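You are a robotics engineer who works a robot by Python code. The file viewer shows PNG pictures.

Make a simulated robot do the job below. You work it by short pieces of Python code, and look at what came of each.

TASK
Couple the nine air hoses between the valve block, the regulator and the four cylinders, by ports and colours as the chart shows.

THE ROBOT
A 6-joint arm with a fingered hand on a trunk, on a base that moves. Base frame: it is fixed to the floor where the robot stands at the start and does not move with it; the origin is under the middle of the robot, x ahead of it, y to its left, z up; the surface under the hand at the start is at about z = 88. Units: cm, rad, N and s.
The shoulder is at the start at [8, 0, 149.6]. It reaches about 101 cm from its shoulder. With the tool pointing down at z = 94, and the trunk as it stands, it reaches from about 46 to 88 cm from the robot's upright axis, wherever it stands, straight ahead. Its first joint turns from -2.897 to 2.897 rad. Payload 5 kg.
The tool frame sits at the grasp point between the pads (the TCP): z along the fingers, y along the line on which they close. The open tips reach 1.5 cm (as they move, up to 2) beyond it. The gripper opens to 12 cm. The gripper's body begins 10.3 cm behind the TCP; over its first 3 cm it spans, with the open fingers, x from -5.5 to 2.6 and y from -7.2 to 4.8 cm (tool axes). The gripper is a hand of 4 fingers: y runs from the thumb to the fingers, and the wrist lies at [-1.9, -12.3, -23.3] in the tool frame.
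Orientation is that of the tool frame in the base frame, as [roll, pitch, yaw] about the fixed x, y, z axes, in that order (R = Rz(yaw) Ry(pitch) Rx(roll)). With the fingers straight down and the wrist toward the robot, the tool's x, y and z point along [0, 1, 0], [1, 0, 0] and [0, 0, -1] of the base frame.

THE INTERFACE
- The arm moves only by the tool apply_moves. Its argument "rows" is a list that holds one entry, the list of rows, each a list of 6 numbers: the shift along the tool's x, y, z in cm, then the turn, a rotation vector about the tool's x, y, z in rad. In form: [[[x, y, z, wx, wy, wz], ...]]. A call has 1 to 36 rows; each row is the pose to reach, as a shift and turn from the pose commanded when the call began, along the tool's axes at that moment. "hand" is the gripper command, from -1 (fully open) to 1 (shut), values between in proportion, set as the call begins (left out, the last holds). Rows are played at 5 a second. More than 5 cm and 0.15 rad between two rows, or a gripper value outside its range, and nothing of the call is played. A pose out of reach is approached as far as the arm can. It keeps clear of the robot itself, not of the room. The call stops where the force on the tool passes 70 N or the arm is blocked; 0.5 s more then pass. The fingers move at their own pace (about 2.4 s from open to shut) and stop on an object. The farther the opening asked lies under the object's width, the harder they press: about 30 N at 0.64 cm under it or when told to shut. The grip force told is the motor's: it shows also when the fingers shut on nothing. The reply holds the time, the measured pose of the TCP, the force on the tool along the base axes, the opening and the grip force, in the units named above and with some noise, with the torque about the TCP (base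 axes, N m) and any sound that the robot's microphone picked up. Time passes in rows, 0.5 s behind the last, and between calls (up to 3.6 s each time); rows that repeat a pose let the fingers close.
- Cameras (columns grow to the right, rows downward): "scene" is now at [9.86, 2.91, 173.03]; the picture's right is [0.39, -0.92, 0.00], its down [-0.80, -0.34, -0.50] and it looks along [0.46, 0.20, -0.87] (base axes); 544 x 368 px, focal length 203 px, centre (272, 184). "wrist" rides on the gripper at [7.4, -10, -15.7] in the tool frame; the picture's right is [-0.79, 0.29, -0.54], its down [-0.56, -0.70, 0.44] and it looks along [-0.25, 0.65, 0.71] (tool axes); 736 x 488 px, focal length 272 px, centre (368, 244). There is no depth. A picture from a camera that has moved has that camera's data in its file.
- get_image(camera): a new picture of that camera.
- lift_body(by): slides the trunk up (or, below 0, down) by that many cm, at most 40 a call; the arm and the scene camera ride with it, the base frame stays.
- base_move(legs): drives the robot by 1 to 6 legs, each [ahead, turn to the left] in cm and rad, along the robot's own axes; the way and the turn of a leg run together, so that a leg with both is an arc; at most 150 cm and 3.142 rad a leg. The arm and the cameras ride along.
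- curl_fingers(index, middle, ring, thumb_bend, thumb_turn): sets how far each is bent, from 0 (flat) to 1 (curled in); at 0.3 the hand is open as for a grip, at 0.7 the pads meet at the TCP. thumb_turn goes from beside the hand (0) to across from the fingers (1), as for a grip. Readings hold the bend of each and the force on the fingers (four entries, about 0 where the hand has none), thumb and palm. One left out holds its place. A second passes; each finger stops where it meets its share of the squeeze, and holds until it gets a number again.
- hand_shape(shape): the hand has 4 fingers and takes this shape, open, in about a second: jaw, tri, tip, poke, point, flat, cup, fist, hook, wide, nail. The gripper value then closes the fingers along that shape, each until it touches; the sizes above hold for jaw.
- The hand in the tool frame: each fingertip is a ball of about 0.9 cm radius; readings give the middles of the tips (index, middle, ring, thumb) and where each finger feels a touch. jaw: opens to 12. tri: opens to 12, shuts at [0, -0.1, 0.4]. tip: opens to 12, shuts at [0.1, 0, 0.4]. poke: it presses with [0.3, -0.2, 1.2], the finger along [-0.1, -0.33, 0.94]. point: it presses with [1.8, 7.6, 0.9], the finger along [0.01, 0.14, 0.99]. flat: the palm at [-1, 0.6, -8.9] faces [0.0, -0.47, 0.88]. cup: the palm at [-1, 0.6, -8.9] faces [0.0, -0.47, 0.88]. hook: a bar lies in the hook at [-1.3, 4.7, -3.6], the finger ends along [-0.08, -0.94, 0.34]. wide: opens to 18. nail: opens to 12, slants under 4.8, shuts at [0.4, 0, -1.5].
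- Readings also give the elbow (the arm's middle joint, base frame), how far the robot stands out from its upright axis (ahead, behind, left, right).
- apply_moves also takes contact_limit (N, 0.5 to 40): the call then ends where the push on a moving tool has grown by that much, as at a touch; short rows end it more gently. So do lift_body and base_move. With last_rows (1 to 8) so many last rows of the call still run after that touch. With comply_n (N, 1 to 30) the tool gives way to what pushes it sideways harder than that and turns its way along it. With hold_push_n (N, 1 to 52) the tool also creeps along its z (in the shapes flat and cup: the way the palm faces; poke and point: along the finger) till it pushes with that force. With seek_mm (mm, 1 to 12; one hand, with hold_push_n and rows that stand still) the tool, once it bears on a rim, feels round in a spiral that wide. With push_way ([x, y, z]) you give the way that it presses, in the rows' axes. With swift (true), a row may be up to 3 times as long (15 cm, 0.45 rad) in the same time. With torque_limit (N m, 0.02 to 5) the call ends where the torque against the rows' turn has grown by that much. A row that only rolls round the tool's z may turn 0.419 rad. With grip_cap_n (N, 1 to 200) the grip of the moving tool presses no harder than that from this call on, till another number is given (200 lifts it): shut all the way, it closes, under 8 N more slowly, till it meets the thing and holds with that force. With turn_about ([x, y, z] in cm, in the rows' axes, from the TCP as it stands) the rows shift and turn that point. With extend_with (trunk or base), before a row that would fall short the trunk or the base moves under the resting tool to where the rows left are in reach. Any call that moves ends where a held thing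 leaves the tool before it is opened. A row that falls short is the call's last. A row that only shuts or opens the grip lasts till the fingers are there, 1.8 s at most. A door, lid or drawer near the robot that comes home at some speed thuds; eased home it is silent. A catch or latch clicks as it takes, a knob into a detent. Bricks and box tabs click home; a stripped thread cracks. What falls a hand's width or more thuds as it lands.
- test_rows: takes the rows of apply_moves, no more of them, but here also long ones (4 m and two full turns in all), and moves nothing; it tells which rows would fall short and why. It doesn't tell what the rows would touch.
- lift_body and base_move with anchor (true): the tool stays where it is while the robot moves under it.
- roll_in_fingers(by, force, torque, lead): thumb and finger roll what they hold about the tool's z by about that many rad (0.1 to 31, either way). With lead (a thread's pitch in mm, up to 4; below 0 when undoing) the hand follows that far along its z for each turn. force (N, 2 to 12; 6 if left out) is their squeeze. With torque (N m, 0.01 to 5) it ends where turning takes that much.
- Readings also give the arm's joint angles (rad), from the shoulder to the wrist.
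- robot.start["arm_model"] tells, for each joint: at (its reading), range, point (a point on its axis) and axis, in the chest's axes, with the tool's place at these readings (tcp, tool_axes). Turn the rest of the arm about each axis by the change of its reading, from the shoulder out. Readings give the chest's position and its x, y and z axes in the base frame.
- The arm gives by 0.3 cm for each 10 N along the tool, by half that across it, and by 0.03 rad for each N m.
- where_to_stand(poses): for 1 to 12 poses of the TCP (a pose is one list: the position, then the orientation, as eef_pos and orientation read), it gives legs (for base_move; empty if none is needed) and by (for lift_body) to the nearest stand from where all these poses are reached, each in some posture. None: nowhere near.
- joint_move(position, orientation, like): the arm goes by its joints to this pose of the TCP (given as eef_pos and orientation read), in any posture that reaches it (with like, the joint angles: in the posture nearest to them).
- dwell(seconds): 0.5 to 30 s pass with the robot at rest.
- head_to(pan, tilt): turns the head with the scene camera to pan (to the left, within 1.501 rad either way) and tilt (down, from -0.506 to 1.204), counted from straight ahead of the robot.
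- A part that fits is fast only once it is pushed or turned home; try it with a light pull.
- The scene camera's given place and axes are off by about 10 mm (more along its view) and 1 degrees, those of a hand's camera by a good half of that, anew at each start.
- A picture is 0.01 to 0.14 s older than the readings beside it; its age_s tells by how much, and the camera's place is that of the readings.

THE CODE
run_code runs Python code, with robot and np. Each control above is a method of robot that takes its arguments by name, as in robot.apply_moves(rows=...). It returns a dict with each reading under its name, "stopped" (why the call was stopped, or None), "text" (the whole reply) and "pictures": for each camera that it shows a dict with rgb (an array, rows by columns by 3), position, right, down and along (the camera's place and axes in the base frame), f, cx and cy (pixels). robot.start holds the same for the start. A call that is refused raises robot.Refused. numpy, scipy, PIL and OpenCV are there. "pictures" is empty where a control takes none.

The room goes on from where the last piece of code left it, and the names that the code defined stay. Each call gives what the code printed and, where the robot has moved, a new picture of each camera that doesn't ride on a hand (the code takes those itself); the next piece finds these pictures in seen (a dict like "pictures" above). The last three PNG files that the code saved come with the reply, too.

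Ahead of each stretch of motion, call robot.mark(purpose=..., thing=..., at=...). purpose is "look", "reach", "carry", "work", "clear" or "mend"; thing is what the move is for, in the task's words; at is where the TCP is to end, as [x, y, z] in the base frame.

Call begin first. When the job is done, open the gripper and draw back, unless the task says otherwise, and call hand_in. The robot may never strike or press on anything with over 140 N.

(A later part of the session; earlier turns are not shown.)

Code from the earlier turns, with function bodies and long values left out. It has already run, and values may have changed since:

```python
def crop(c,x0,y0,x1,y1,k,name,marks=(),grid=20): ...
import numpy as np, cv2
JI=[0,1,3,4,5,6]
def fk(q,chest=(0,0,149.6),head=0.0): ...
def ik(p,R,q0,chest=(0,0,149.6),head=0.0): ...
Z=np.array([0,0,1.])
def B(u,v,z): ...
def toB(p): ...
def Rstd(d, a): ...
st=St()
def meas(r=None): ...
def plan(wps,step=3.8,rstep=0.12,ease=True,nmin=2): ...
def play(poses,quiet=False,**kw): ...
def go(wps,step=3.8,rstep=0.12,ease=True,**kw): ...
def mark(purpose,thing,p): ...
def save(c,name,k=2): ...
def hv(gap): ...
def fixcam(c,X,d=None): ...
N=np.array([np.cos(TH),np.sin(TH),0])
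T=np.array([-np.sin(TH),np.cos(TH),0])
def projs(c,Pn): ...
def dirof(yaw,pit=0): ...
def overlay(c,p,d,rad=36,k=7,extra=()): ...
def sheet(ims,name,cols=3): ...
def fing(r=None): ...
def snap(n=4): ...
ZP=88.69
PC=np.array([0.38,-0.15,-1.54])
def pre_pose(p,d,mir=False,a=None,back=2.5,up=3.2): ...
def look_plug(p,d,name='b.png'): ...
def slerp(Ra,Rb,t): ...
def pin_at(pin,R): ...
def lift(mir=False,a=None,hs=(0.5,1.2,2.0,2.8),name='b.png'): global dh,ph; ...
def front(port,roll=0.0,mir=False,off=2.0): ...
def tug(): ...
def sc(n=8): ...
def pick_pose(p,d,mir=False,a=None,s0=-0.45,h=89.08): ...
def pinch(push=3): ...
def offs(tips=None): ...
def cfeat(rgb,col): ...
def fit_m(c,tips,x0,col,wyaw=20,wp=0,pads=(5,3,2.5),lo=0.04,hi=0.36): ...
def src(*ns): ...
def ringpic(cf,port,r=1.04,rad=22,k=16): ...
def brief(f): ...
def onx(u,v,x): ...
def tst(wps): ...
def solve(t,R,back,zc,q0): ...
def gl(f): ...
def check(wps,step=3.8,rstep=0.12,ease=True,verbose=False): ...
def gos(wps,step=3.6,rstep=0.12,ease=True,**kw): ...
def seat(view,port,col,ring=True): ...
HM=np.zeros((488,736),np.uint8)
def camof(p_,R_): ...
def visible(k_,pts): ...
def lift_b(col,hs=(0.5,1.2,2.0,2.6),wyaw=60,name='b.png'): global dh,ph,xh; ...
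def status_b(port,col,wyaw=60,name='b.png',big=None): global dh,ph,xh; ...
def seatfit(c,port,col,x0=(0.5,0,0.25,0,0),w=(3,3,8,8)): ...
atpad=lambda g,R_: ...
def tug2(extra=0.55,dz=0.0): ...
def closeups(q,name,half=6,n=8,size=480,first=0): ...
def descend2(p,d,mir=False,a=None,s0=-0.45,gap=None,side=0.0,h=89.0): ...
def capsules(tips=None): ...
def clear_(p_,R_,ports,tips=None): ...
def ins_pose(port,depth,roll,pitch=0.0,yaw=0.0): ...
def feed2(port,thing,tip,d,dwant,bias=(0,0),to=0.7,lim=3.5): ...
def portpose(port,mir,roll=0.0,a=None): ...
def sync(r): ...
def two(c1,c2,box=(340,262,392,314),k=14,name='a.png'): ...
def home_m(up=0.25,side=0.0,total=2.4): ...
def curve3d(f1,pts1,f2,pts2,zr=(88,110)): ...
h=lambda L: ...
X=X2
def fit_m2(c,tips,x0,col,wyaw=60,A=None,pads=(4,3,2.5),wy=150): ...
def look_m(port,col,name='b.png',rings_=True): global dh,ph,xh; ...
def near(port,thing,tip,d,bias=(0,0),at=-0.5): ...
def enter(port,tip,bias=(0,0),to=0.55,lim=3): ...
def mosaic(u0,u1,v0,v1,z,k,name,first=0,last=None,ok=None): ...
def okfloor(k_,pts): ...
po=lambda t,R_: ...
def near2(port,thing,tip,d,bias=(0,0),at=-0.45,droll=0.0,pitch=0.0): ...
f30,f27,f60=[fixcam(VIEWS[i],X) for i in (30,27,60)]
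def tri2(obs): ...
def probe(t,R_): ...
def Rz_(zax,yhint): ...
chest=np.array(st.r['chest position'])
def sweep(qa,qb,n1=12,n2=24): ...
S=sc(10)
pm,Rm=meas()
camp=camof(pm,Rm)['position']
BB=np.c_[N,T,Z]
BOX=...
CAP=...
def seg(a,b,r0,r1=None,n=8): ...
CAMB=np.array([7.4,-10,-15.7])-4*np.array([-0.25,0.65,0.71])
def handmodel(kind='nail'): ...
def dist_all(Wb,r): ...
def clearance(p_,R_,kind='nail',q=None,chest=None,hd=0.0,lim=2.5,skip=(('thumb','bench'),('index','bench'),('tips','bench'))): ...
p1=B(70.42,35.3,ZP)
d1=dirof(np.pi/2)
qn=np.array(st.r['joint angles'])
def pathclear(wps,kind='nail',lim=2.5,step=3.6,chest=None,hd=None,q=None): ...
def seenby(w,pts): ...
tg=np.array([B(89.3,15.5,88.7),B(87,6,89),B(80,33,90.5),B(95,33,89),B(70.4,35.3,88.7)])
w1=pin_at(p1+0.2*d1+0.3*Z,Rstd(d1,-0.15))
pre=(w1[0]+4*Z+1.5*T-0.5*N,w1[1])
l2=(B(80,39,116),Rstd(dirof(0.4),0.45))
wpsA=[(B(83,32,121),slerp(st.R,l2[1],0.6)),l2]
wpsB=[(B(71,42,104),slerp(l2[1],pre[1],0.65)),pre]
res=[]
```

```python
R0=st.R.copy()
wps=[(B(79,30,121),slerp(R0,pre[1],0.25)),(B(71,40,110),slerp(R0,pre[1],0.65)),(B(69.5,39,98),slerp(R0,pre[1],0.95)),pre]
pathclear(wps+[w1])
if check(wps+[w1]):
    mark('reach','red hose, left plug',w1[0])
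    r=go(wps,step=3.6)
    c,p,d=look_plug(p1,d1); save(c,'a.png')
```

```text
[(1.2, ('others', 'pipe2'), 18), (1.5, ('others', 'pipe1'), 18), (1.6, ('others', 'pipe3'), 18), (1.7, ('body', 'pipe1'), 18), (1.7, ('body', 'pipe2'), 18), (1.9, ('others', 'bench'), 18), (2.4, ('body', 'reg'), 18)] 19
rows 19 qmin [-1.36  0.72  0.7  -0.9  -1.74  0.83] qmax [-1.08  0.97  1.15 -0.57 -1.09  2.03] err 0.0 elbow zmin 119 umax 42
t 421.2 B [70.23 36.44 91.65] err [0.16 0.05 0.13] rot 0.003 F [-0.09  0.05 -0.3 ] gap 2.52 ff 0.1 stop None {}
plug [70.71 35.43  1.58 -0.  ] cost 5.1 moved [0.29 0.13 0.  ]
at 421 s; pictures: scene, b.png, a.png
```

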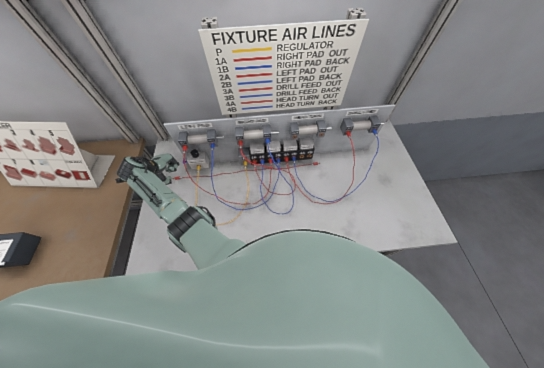

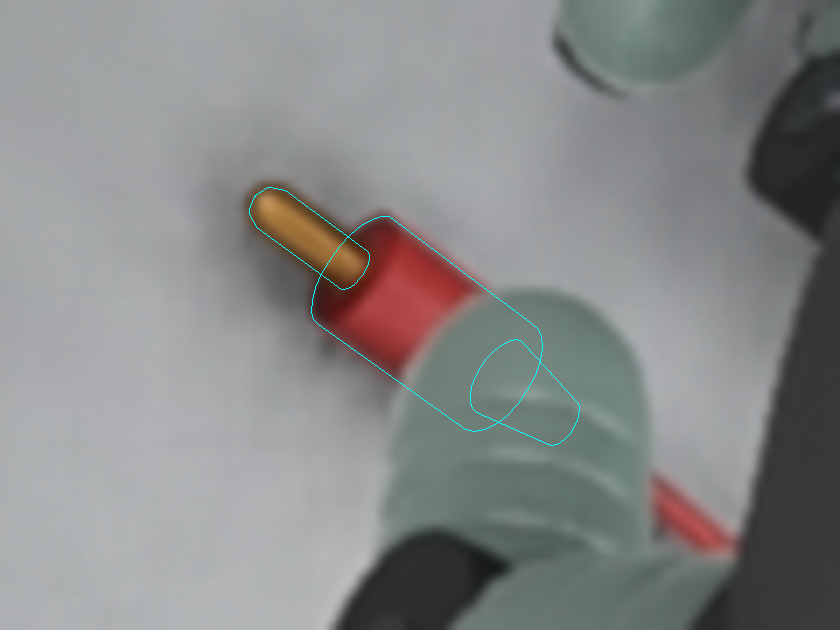

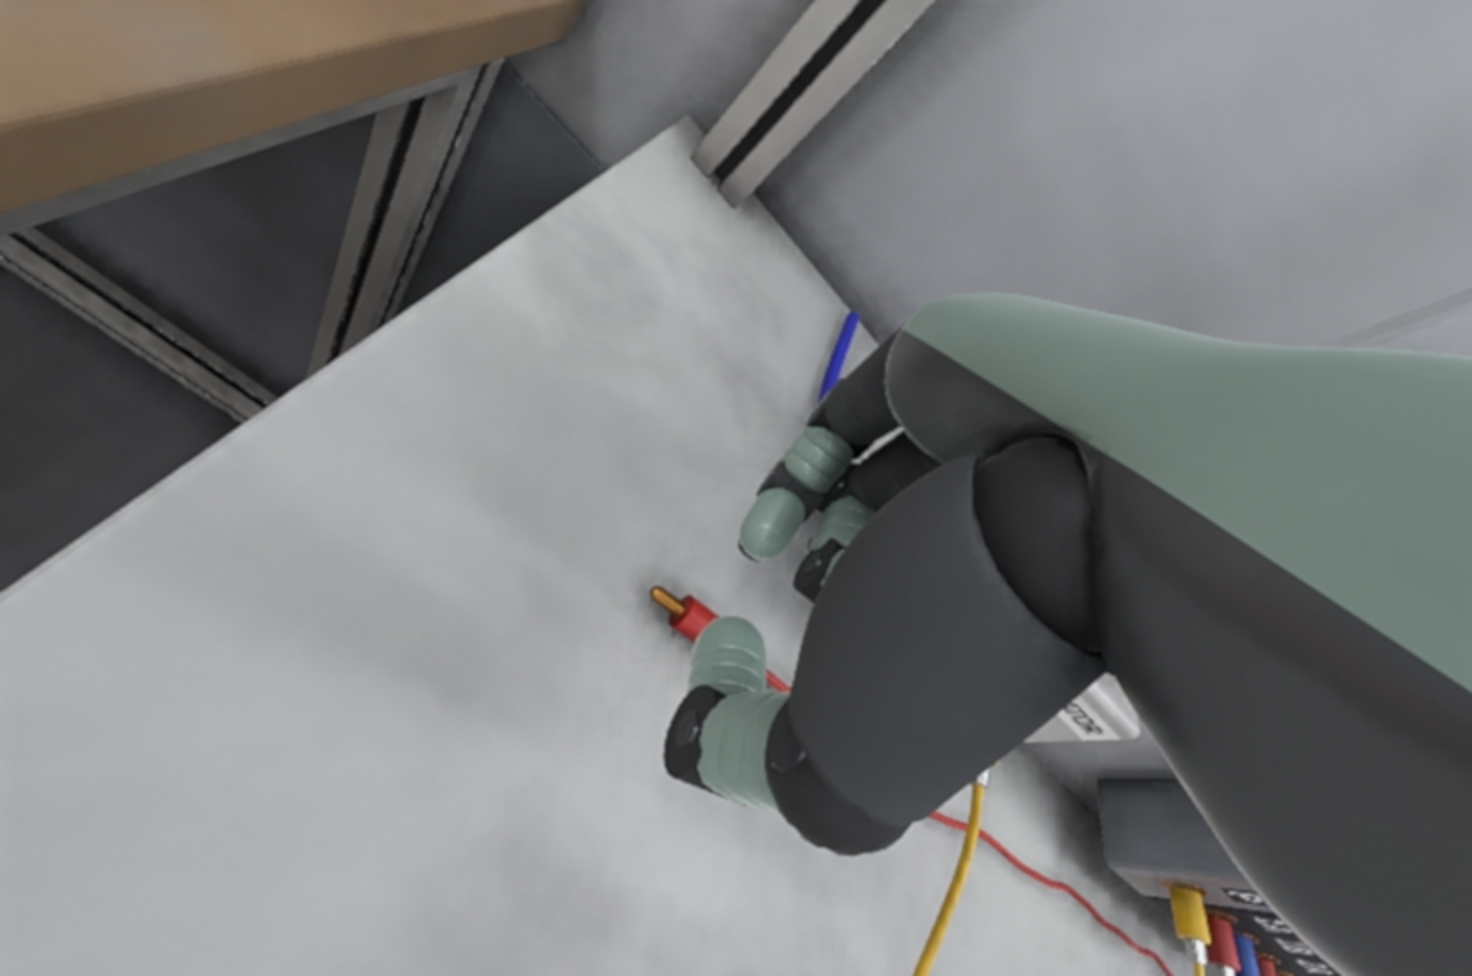

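```python
fL=fixcam(c,X); print('pipe end',tri2([(fL,427,158),(f27,508.5,99)]))
n_=np.cross(Z,d); t,R_=pin_at(p+0.2*d+(89.0-ZP)*Z,Rstd(d,-0.15)); st.p,st.R=meas()
r=play(plan([(t+1.3*Z+0.2*d,R_),(t+0.6*Z,R_)],step=1.3,ease=False)+[(t+0.3*Z,R_),(t+0.1*Z,R_)],contact_limit=2.5); fing()
pm,Rm=meas(); e=pm+Rm@PC-p; print('along %.2f left %.2f z %.2f'%(e@d,e@n_,(pm+Rm@PC)[2]))
c=snap(4); sheet([overlay(fixcam(c,X),p,d,rad=50,k=9)],'b.png')
```

```text
pipe end (array([94.31, 33.61, 89.88]), [[0.6, -0.6], [-1.2, 0.1]])
t 423.4 B [70.88 35.16 87.95] err [0.02 0.13 0.32] rot 0.004 F [-0.13  0.18  0.  ] gap 2.52 ff 0.1 stop None {}
['bend: [0.72, 0.93, 0.95, 0.48, 1.0]', 'finger forces: [0.1, 0.0, 0.0, 0.0, 0.0, 0.0]', 'fingertips: [[0.37, 2.25, -1.48], [-1.07, -0.36, -5.64], [-3.28, -0.8, -6.44], [0.34, -2.32, -1.61]]']
along 0.33 left -0.03 z 89.42
at 423 s; pictures: scene, b.png
```

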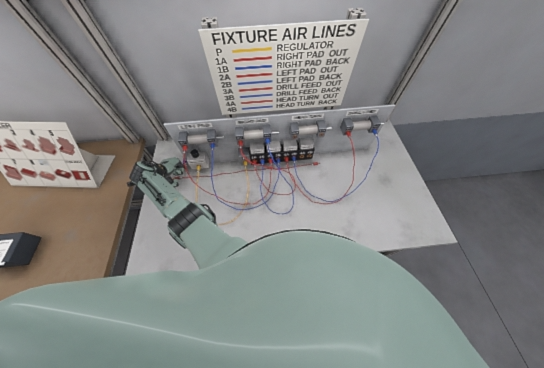

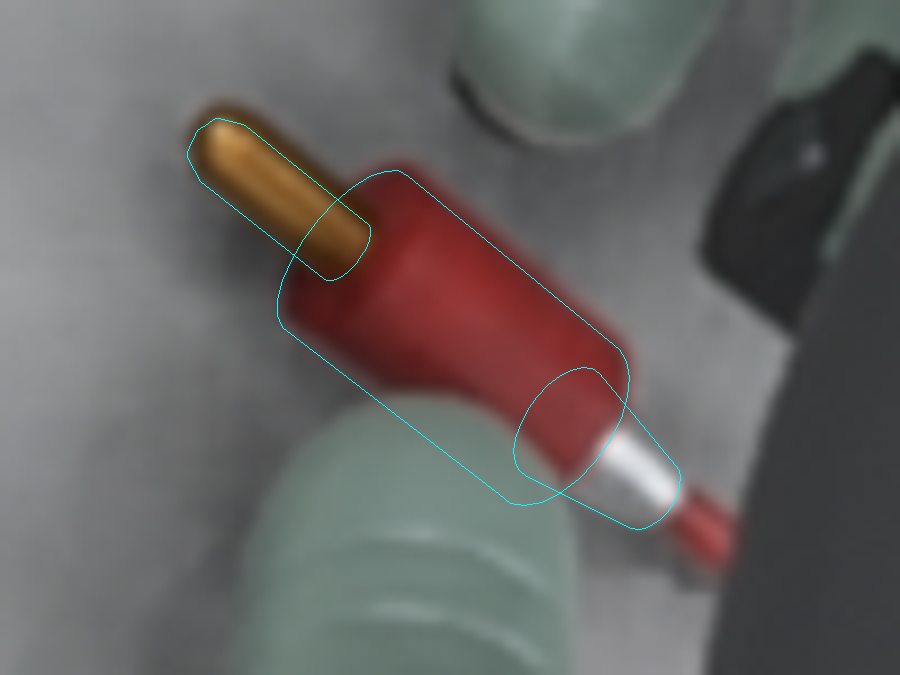

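```python
r=play([(st.p-0.2*Z,st.R),(st.p-0.36*Z,st.R)],contact_limit=2.5); pm,Rm=meas(); print('pinch z',(pm+Rm@PC)[2])
r=pinch(3)
pn=B(68,43.3,ZP); dn=dirof(np.pi/2+0.12)
if r['finger_gap']>0.3:
    pm,Rm=meas(); z0=(pm+Rm@PC)[2]; R1=Rstd(dn,-0.05); pin=pn+0.3*dn; pin[2]=z0+0.1; wE=pin_at(pin,R1)
    mark('carry','red hose, left plug to a free spot',wE[0])
    r=go([(st.p+0.5*Z+1.0*T,st.R),((st.p+wE[0])/2+0.6*Z+0.3*N,slerp(st.R,R1,0.6)),wE],step=1.6); fing()
    c=snap(4); save(c,'a.png')
```

```text
t 424.2 B [70.95 35.1  87.45] err [0.09 0.07 0.18] rot 0.003 F [-0.77  1.1   2.2 ] gap 2.56 ff 0.1 stop None {}
pinch z 88.91721743120101
t 426.1 B [70.95 35.1  87.44] err [0. 0. 0.] rot 0.000 F [ 0.24 -0.81  2.8 ] gap 0.86 ff 5.5 stop None {}
['bend: [0.74, 0.99, 1.0, 0.48, 1.0]', 'finger forces: [6.3, 0.0, 0.0, 0.0, 3.9, 0.1]', 'fingertips: [[0.51, 1.17, -1.43], [-1.14, -0.28, -6.68], [-3.33, -0.71, -7.51], [0.31, -1.54, -1.6]]', 'touch: [[0.68, 0.44, -1.1], -, -, [0.36, -0.95, -1.4]]']
tips z [88.78, 88.98]
t 428.2 B [68.08 43.03 87.47] err [-0.09 -0.14 -0.02] rot 0.005 F [ 1.72 -0.82  2.7 ] gap 0.85 ff 5.1 stop None {}
['bend: [0.74, 0.99, 1.0, 0.48, 1.0]', 'finger forces: [5.4, 0.1, 0.0, 0.0, 3.9, 0.0]', 'fingertips: [[0.51, 1.17, -1.43], [-1.14, -0.28, -6.68], [-3.32, -0.56, -7.5], [0.31, -1.54, -1.6]]', 'touch: [[0.65, 0.49, -1.23], -, -, [0.36, -0.84, -1.31]]']
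at 428 s; pictures: scene, a.png
```

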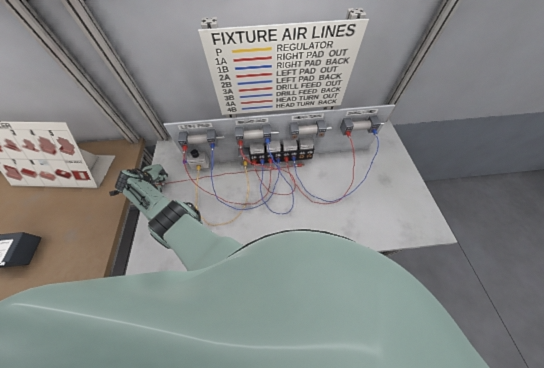

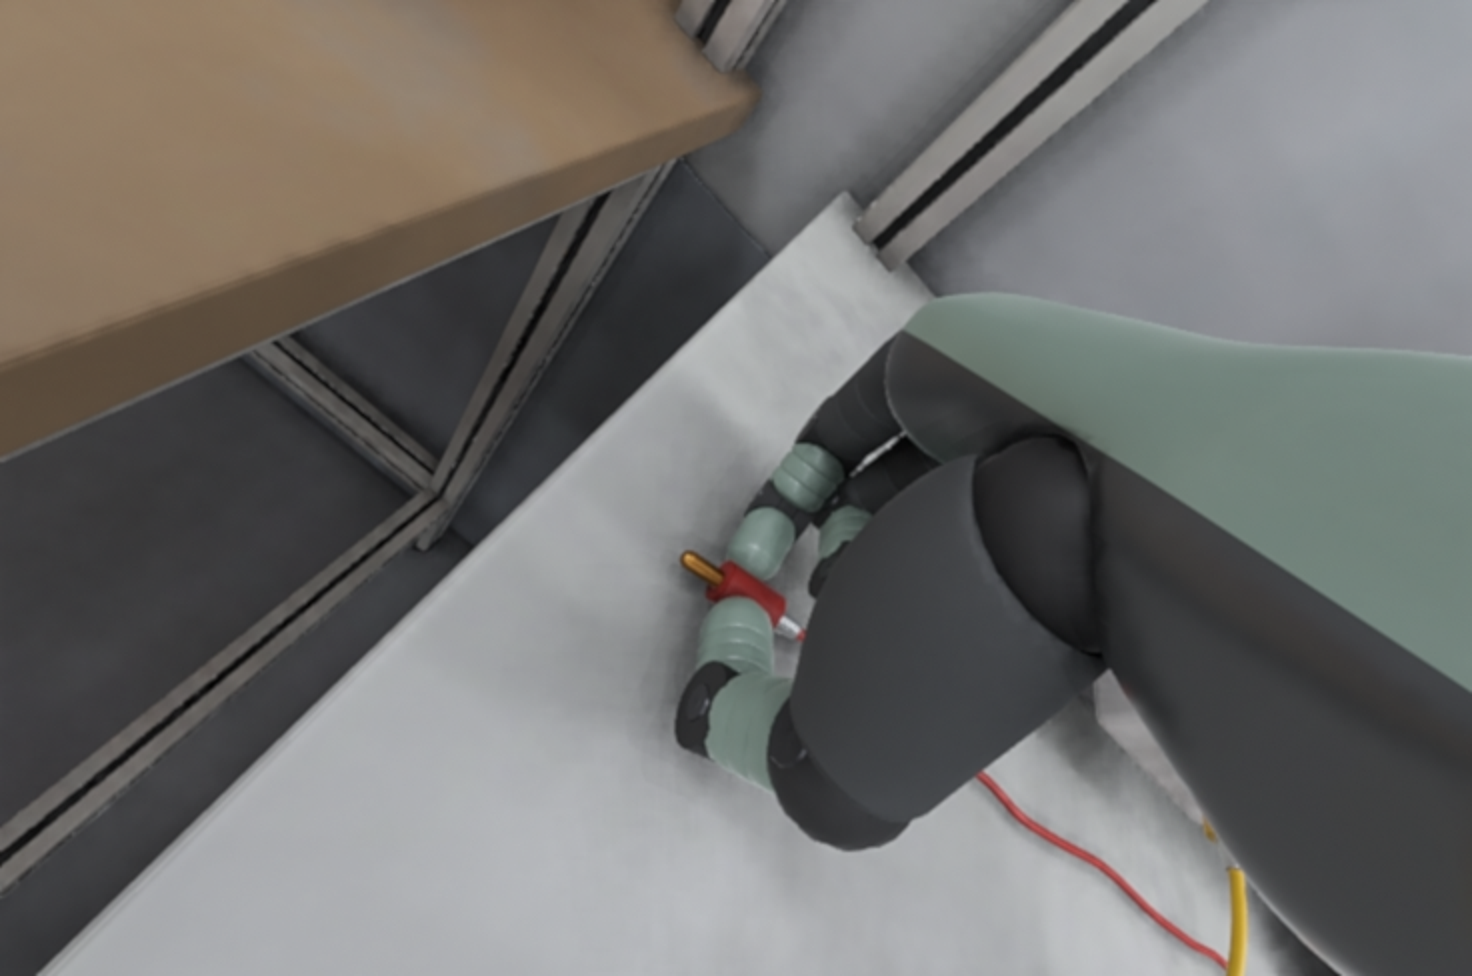

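```python
pn=B(67.95,42.9,ZP)
wP=pre_pose(pn,dn,False,None,back=2.3,up=2.4); wT=pick_pose(pn,dn,False,None,-0.5)
mark('reach','red hose, left plug',wT[0])
p0,R0=st.p.copy(),st.R.copy()
pin0=p0+R0@PC; pin1=wP[0]+wP[1]@PC
rows=[(p0+0.05*Z,R0),(p0+0.1*Z,R0),(p0+0.2*Z,R0)]+[pin_at(pin0+(pin1-pin0)*s+(0.8*np.sin(np.pi*s))*Z,slerp(R0,wP[1],s)) for s in (0.08,0.25,0.45,0.65,0.82,0.94,1.0)]
print(clearance(*wP)[:3],clearance(*wT)[:3])
r=play(rows,hand=hv(2.5))
c,p,d=look_plug(pn,dn)
```

```text
[(1.6, 'neck', 'LPohose'), (2.3, 'neck', 'LPohose2')] [(0.3, 'others', 'bench')]
t 431.4 B [68.31 40.52 89.83] err [-0.06 -0.11 -0.13] rot 0.003 F [-0.18 -0.13  0.2 ] gap 2.55 ff 0.0 stop None {}
plug [67.97 43.34  1.72  0.  ] cost 4.6 moved [0.02 0.44 0.  ]
at 431 s; pictures: scene, b.png
```

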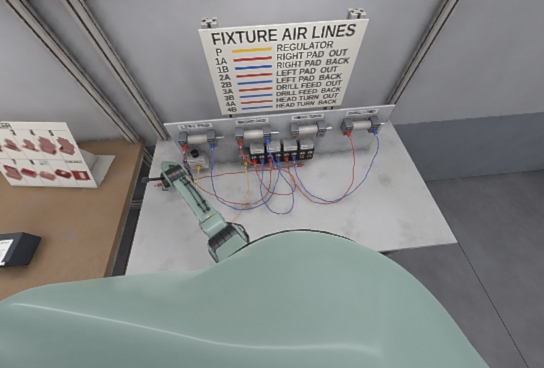

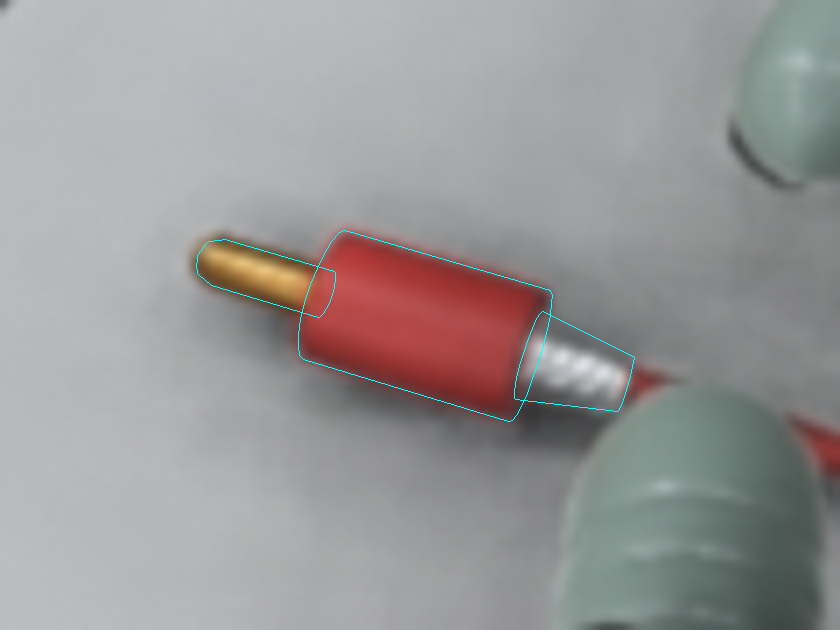

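```python
r=descend2(p,d,False,None,s0=-0.5,h=88.92)
c=snap(4); sheet([overlay(fixcam(c,X),p,d,rad=50,k=9)],'b.png')
```

```text
t 432.5 B [68.21 43.34 87.59] err [0.08 0.02 0.19] rot 0.005 F [-0.02  0.81  2.4 ] gap 2.55 ff 0.0 stop None {}
['bend: [0.71, 0.93, 0.95, 0.48, 1.0]', 'finger forces: [1.2, 0.0, 0.0, 0.1, 1.1, 0.1]', 'fingertips: [[0.41, 2.23, -1.48], [-1.19, -0.39, -5.59], [-3.28, -0.82, -6.6], [0.3, -2.21, -1.62]]', 'touch: [[-0.21, 1.63, -0.6], -, -, [-0.25, -2.53, -0.72]]']
pinch vs plug: along -0.49 left -0.09 z 89.11
at 432 s; pictures: scene, b.png
```

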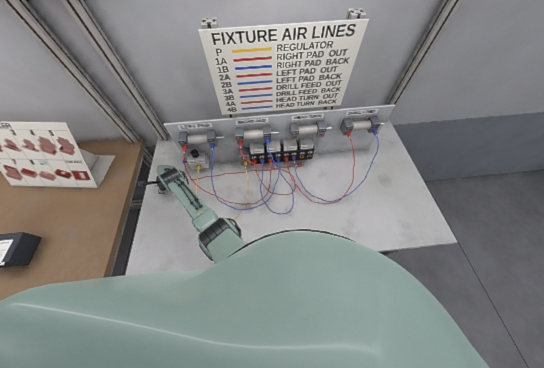

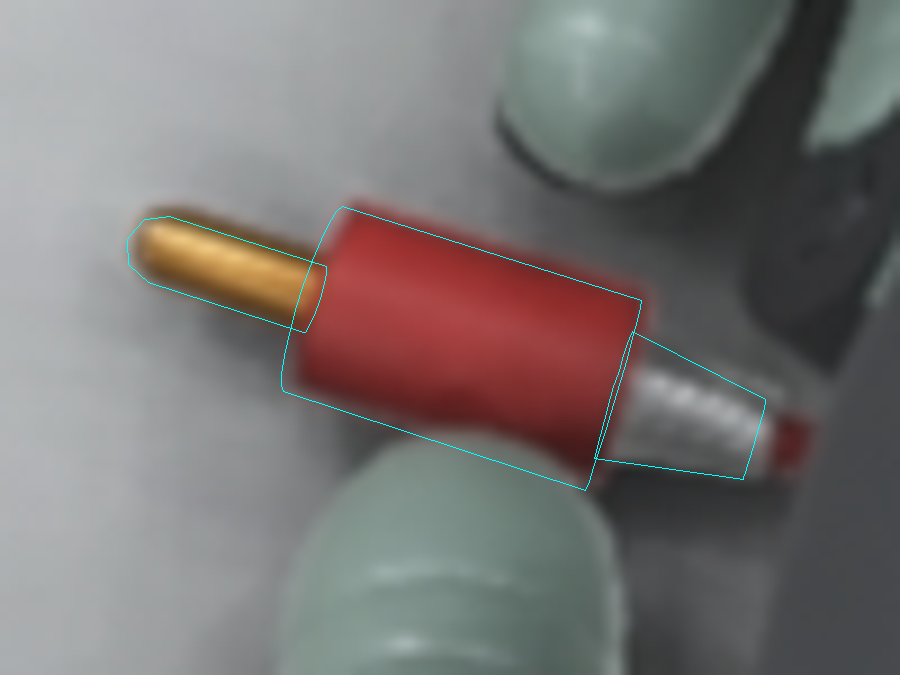

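```python
pinch(3)
mark('carry','red hose, draw out and bring to port 4A',portpose('4A',False,0.3)[0])
c=lift()
R0=st.R.copy()
up1=(B(67,52,106),Rstd(dirof(1.62),0.75)); up2=(B(66,55,128),Rstd(dirof(1.5),1.1)); up3=(B(66,52,146),Rstd(dirof(1.35),1.4)); up4=(B(64,48,156),Rstd(dirof(1.2),1.55))
pathclear([up1,up2,up3,up4]); print(check([up1,up2,up3,up4]))
```

```text
t 433.8 B [68.13 43.28 87.4 ] err [0. 0. 0.] rot 0.000 F [-0.78 -0.6   2.2 ] gap 1.0 ff 5.0 stop None {}
['bend: [0.75, 0.95, 0.97, 0.48, 1.0]', 'finger forces: [2.9, 0.0, 0.1, 0.0, 5.8, 0.1]', 'fingertips: [[0.58, 1.04, -1.5], [-1.2, -0.44, -5.83], [-3.32, -0.78, -6.84], [0.34, -1.73, -1.69]]', 'touch: [[0.41, 0.42, -1.41], -, -, [-0.03, -1.42, -1.15]]']
tips z [88.98, 89.04]
t 435.0 B [68.19 43.24 90.12] err [ 0.06 -0.03 -0.08] rot 0.004 F [ 0.66 -0.25 -0.7 ] gap 0.72 ff 6.2 stop None {}
['bend: [0.75, 1.0, 1.0, 0.48, 1.0]', 'finger forces: [4.6, 0.0, 0.0, 0.0, 4.7, 0.1]', 'fingertips: [[0.48, 1.11, -1.52], [-1.2, -0.32, -6.86], [-3.29, -0.51, -7.67], [0.29, -1.74, -1.67]]', 'touch: [[0.4, 0.36, -1.31], -, -, [0.27, -0.9, -1.5]]']
hand [ 0.59 -0.26 -1.05  0.53 -0.07] 10.2 s0 -0.44
[] 22
rows 21 qmin [-1.35  0.53  1.04 -0.32 -1.25  0.65] qmax [-1.15  0.88  1.91  0.1  -0.77  1.67] err 0.0 elbow zmin 114 umax 34
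True
at 435 s; pictures: scene, b.png
```

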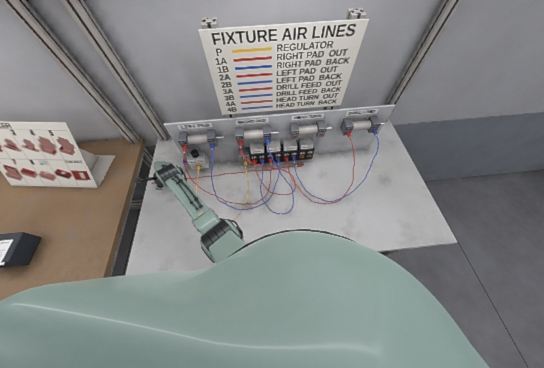

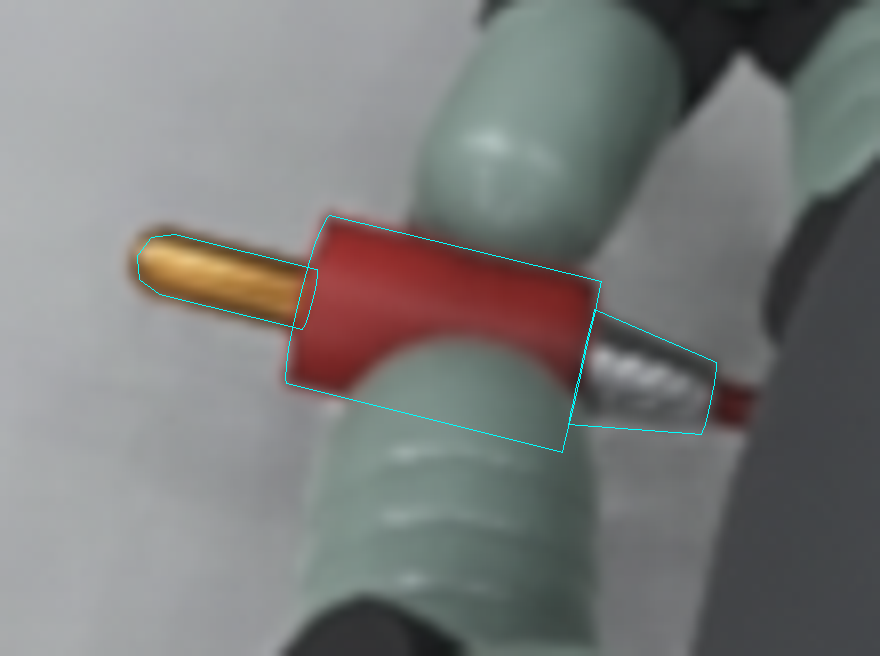

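```python
mid=(B(66,54.5,134),Rstd(dirof(1.45),1.2))
r=gos([up1,up2,mid],step=3.4,hand=1,grip_cap_n=14); fing()
S=sc(8); crop(S,100,60,300,230,7,'a.png'); c=snap(4); save(c,'b.png')
```

```text
rows 16 qmin [-1.3   0.53  1.04 -0.03 -1.09  0.65] qmax [-1.15  0.72  1.65  0.1  -0.77  1.36] err 0.0 elbow zmin 114 umax 33
t 438.7 B [ 65.76  54.32 133.94] err [-0.24 -0.18 -0.06] rot 0.005 F [-0.06 -1.56 -0.8 ] gap 0.68 ff 6.3 stop None {}
['bend: [0.75, 1.0, 1.0, 0.48, 1.0]', 'finger forces: [4.6, 0.1, 0.0, 0.0, 4.7, 0.0]', 'fingertips: [[0.48, 1.11, -1.52], [-1.2, -0.32, -6.86], [-3.3, -0.44, -7.79], [0.43, -1.71, -1.7]]', 'touch: [[0.42, 0.41, -1.27], -, -, [0.25, -0.98, -1.42]]']
at 439 s; pictures: scene, a.png, b.png
```

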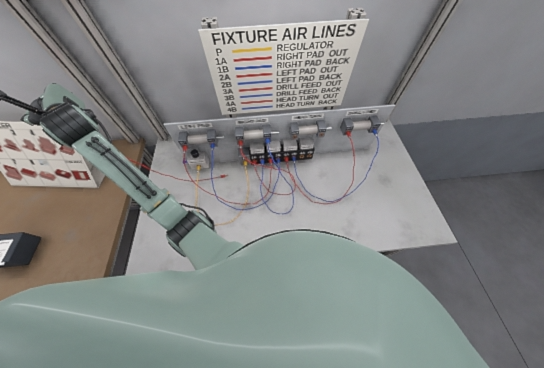

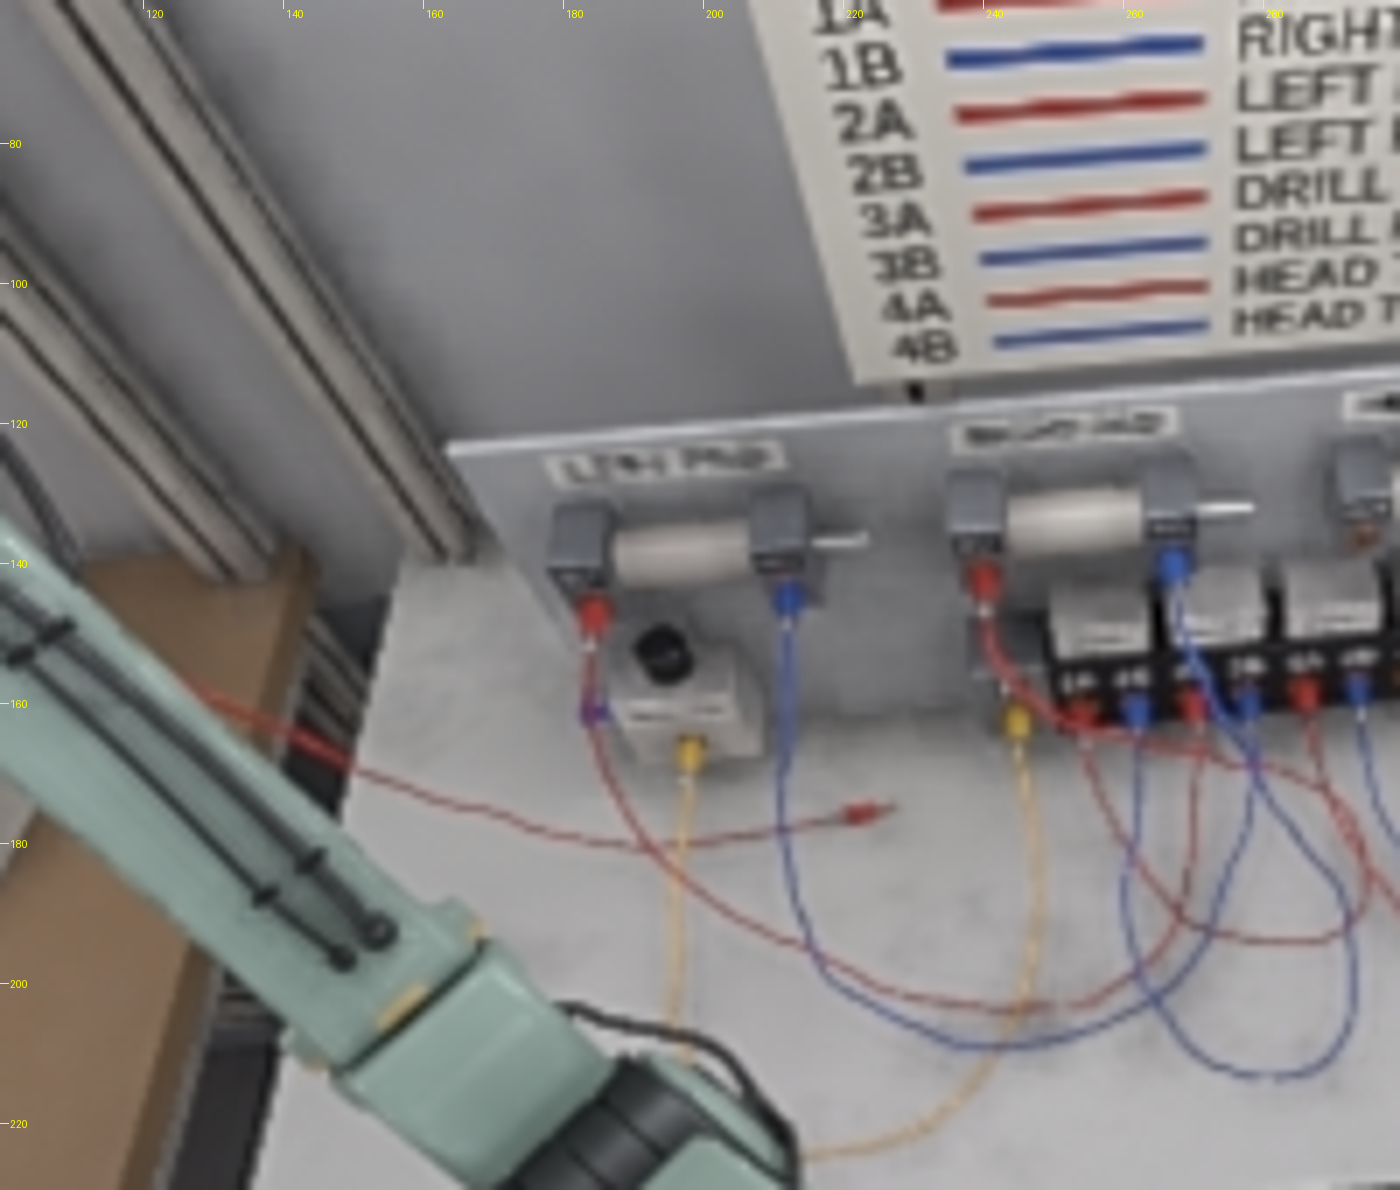

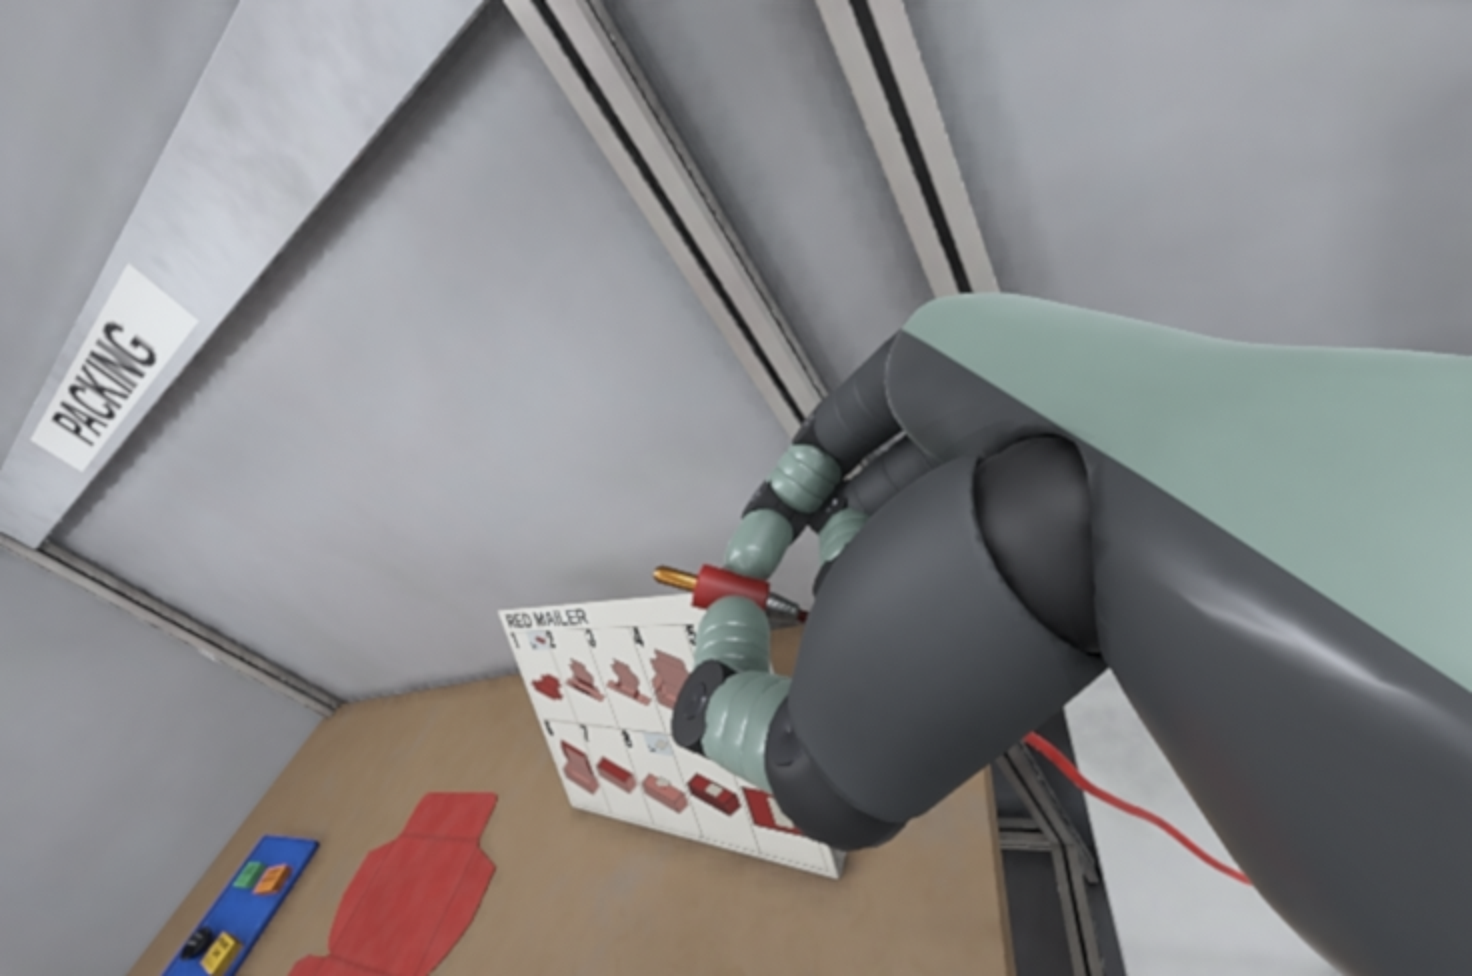

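```python
up3=(B(64,53,151),Rstd(dirof(1.35),1.45))
r=gos([up3],step=2.4); fing()
S=sc(8); crop(S,100,60,300,260,6,'a.png')
```

```text
rows 10 qmin [-1.34  0.72  1.66 -0.15 -1.19  1.37] qmax [-1.3   0.86  1.8  -0.03 -1.1   1.57] err 0.0 elbow zmin 119 umax 34
t 441.8 B [ 63.91  52.88 151.04] err [-0.09 -0.12  0.04] rot 0.004 F [-0.64 -0.33 -0.3 ] gap 0.68 ff 6.6 stop None {}
['bend: [0.75, 1.0, 1.0, 0.48, 1.0]', 'finger forces: [4.4, 0.0, 0.1, 0.0, 4.7, 0.1]', 'fingertips: [[0.48, 1.11, -1.52], [-1.2, -0.32, -6.86], [-3.3, -0.44, -7.79], [0.43, -1.71, -1.7]]', 'touch: [[0.43, 0.4, -1.29], -, -, [0.26, -0.94, -1.33]]']
at 443 s; pictures: scene, a.png
```

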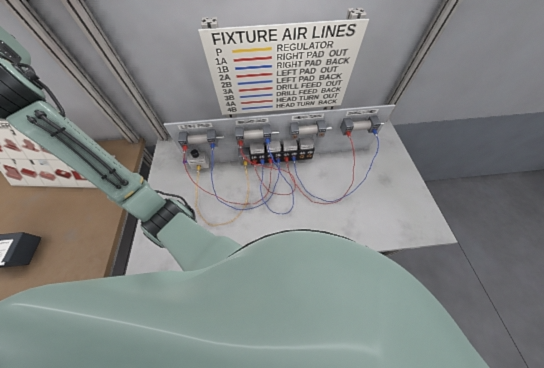

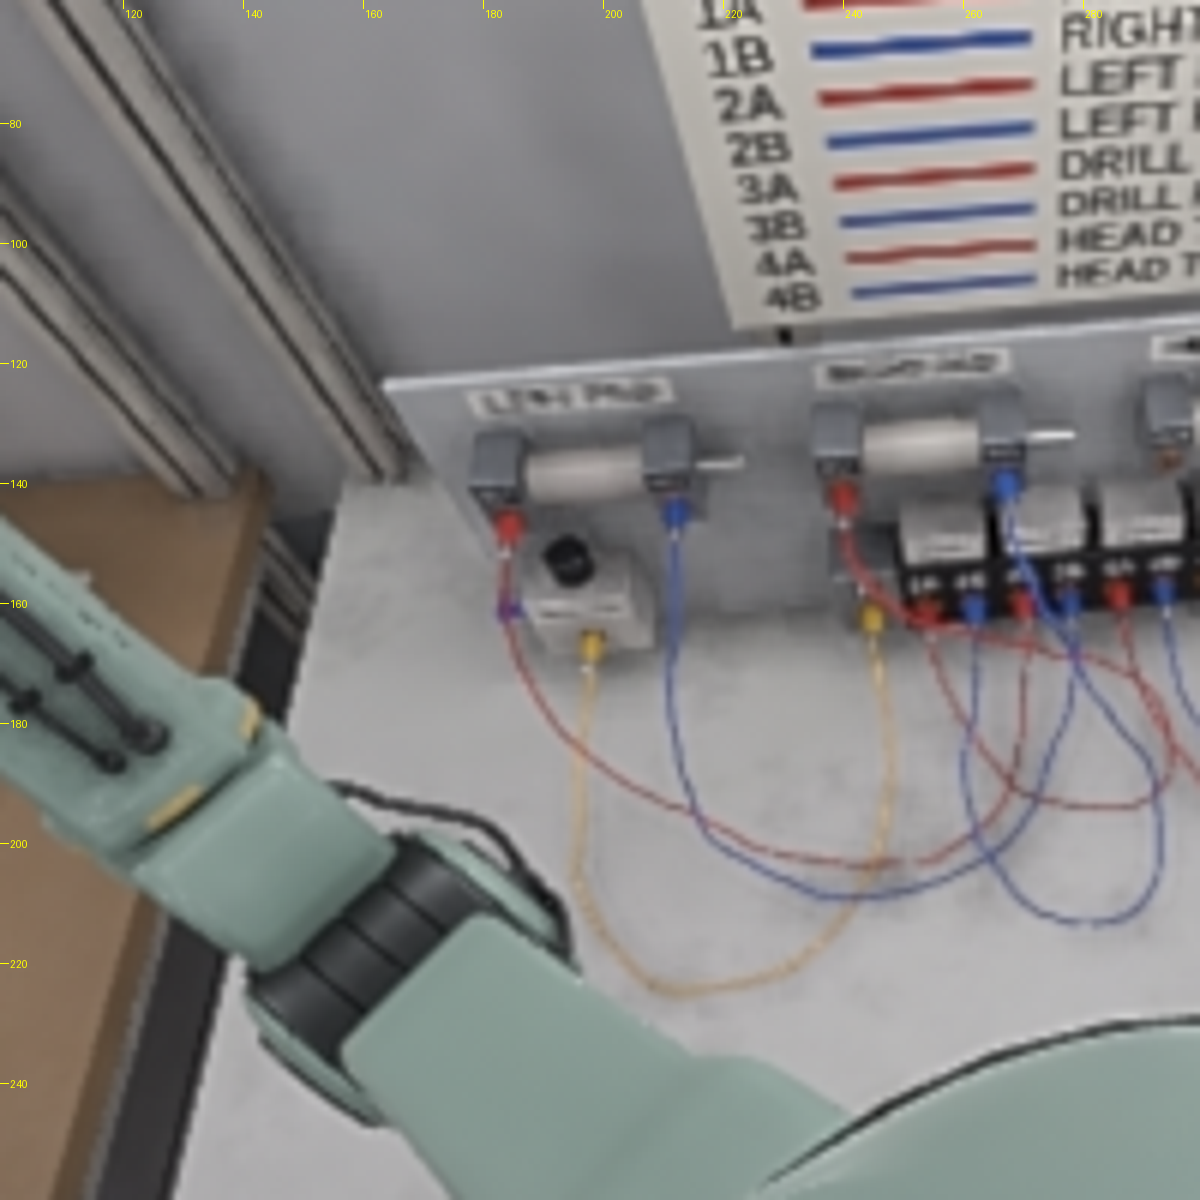

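```python
c=snap(3); save(c,'b.png'); S=sc(4); crop(S,0,60,220,280,5,'a.png',marks=[tuple(x) for x in projs(S,np.array([B(64,53,z) for z in (88,100,112,124,136)]+[B(65,v,88.7) for v in (45,40,35)]))]) if 0 else crop(S,0,60,220,280,5,'a.png')
print(projs(S,np.array([B(64,53,z) for z in (88,100,112,124,136)]+[B(65,v,88.7) for v in (49,45,40,35)])))
```

```text
[[136.3  193.94]
 [119.04 180.5 ]
 [ 96.82 163.18]
 [ 67.11 140.02]
 [ 25.37 107.5 ]
 [144.85 190.44]
 [153.77 189.58]
 [164.87 188.51]
 [175.91 187.44]]
at 446 s; pictures: b.png, a.png
```

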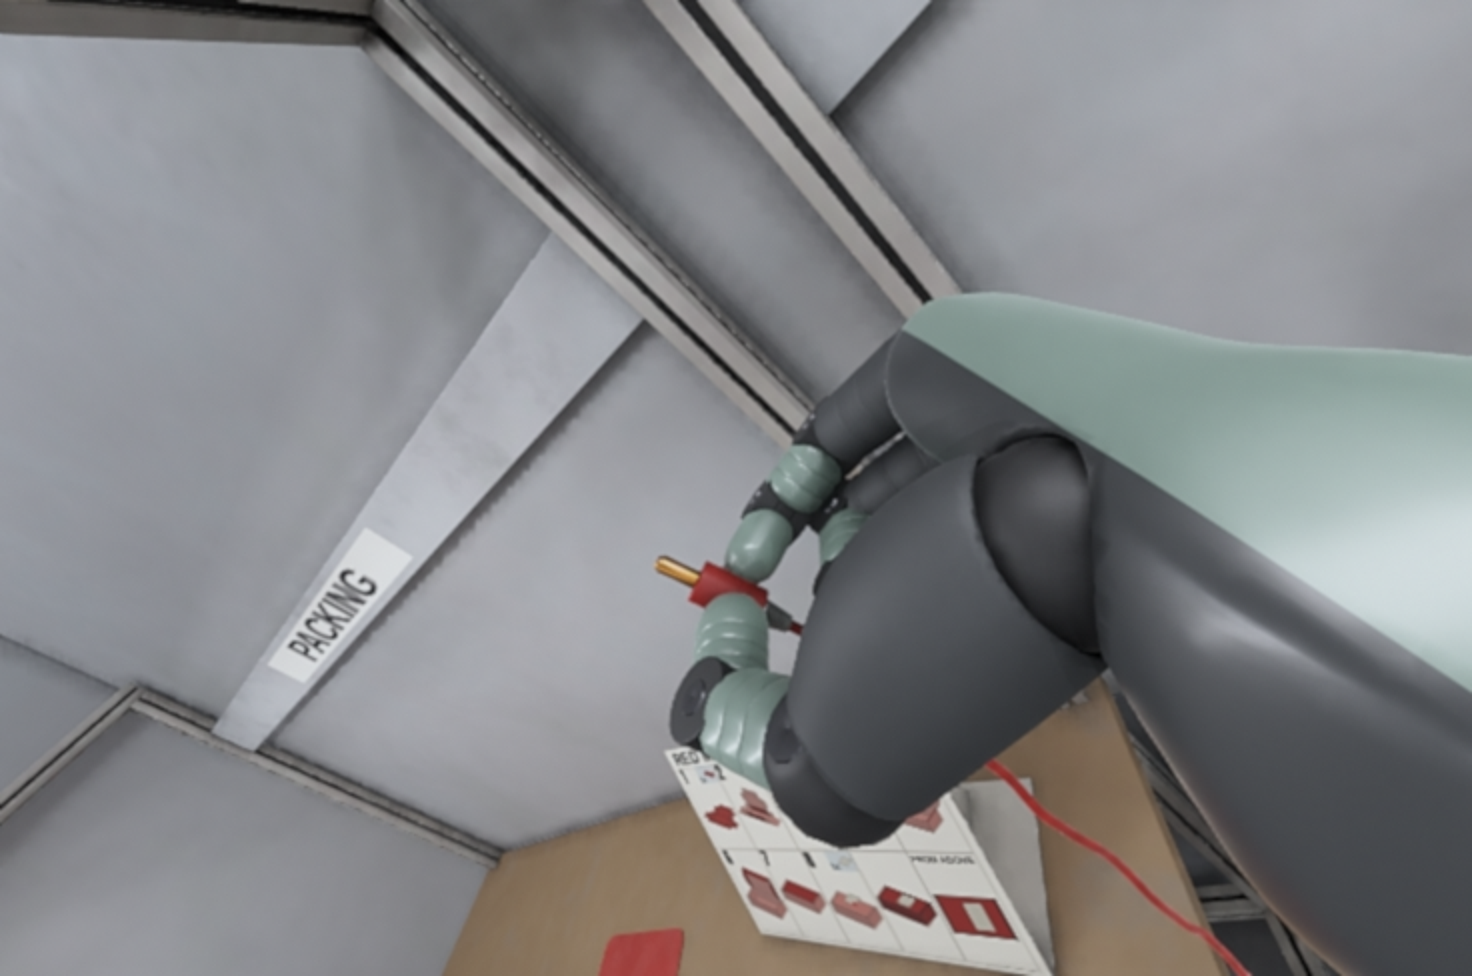

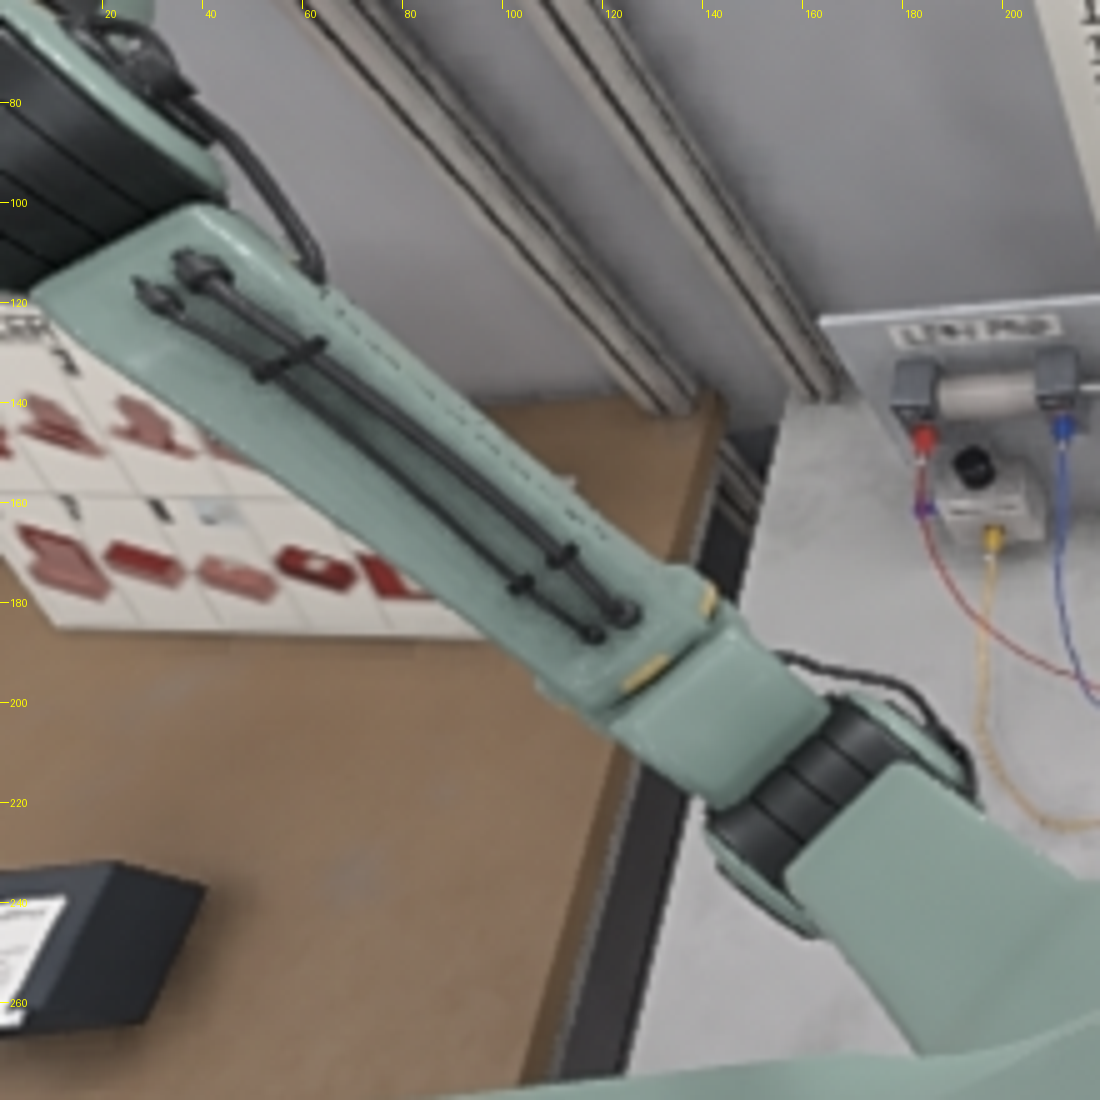

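```python
tF,RF=front('4A',0.38,False,1.5)
wA=[(B(63,51,157.5),Rstd(dirof(1.25),1.5)),(B(50,45,158),Rstd(dirof(0.95),1.5)),(B(37,42,156.5),Rstd(dirof(0.7),1.5))]
wB=[(B(38,38,148),Rstd(dirof(0.6),1.4)),(B(46,22,128),Rstd(dirof(0.35),1.15)),(B(54,-2,111),Rstd(dirof(0.1),0.85)),(B(59,-21,101),slerp(Rstd(N,0.7),RF,0.7)),(tF-2.5*N+0.8*Z,RF),(tF,RF)]
print(check(wA,step=2.6)); print(check(wA+wB,step=3.4))
```

```text
rows 16 qmin [-2.09  0.86  1.8  -1.52 -1.62  1.57] qmax [-1.34  0.95  2.16 -0.16 -1.2   1.69] err 0.0 elbow zmin 123 umax 35
True
rows 43 qmin [-2.09 -0.16  1.66 -1.59 -1.9   1.56] qmax [-0.21  0.95  2.45 -0.17 -1.21  1.95] err 0.0 elbow zmin 106 umax 35
True
at 446 s; pictures: scene
```

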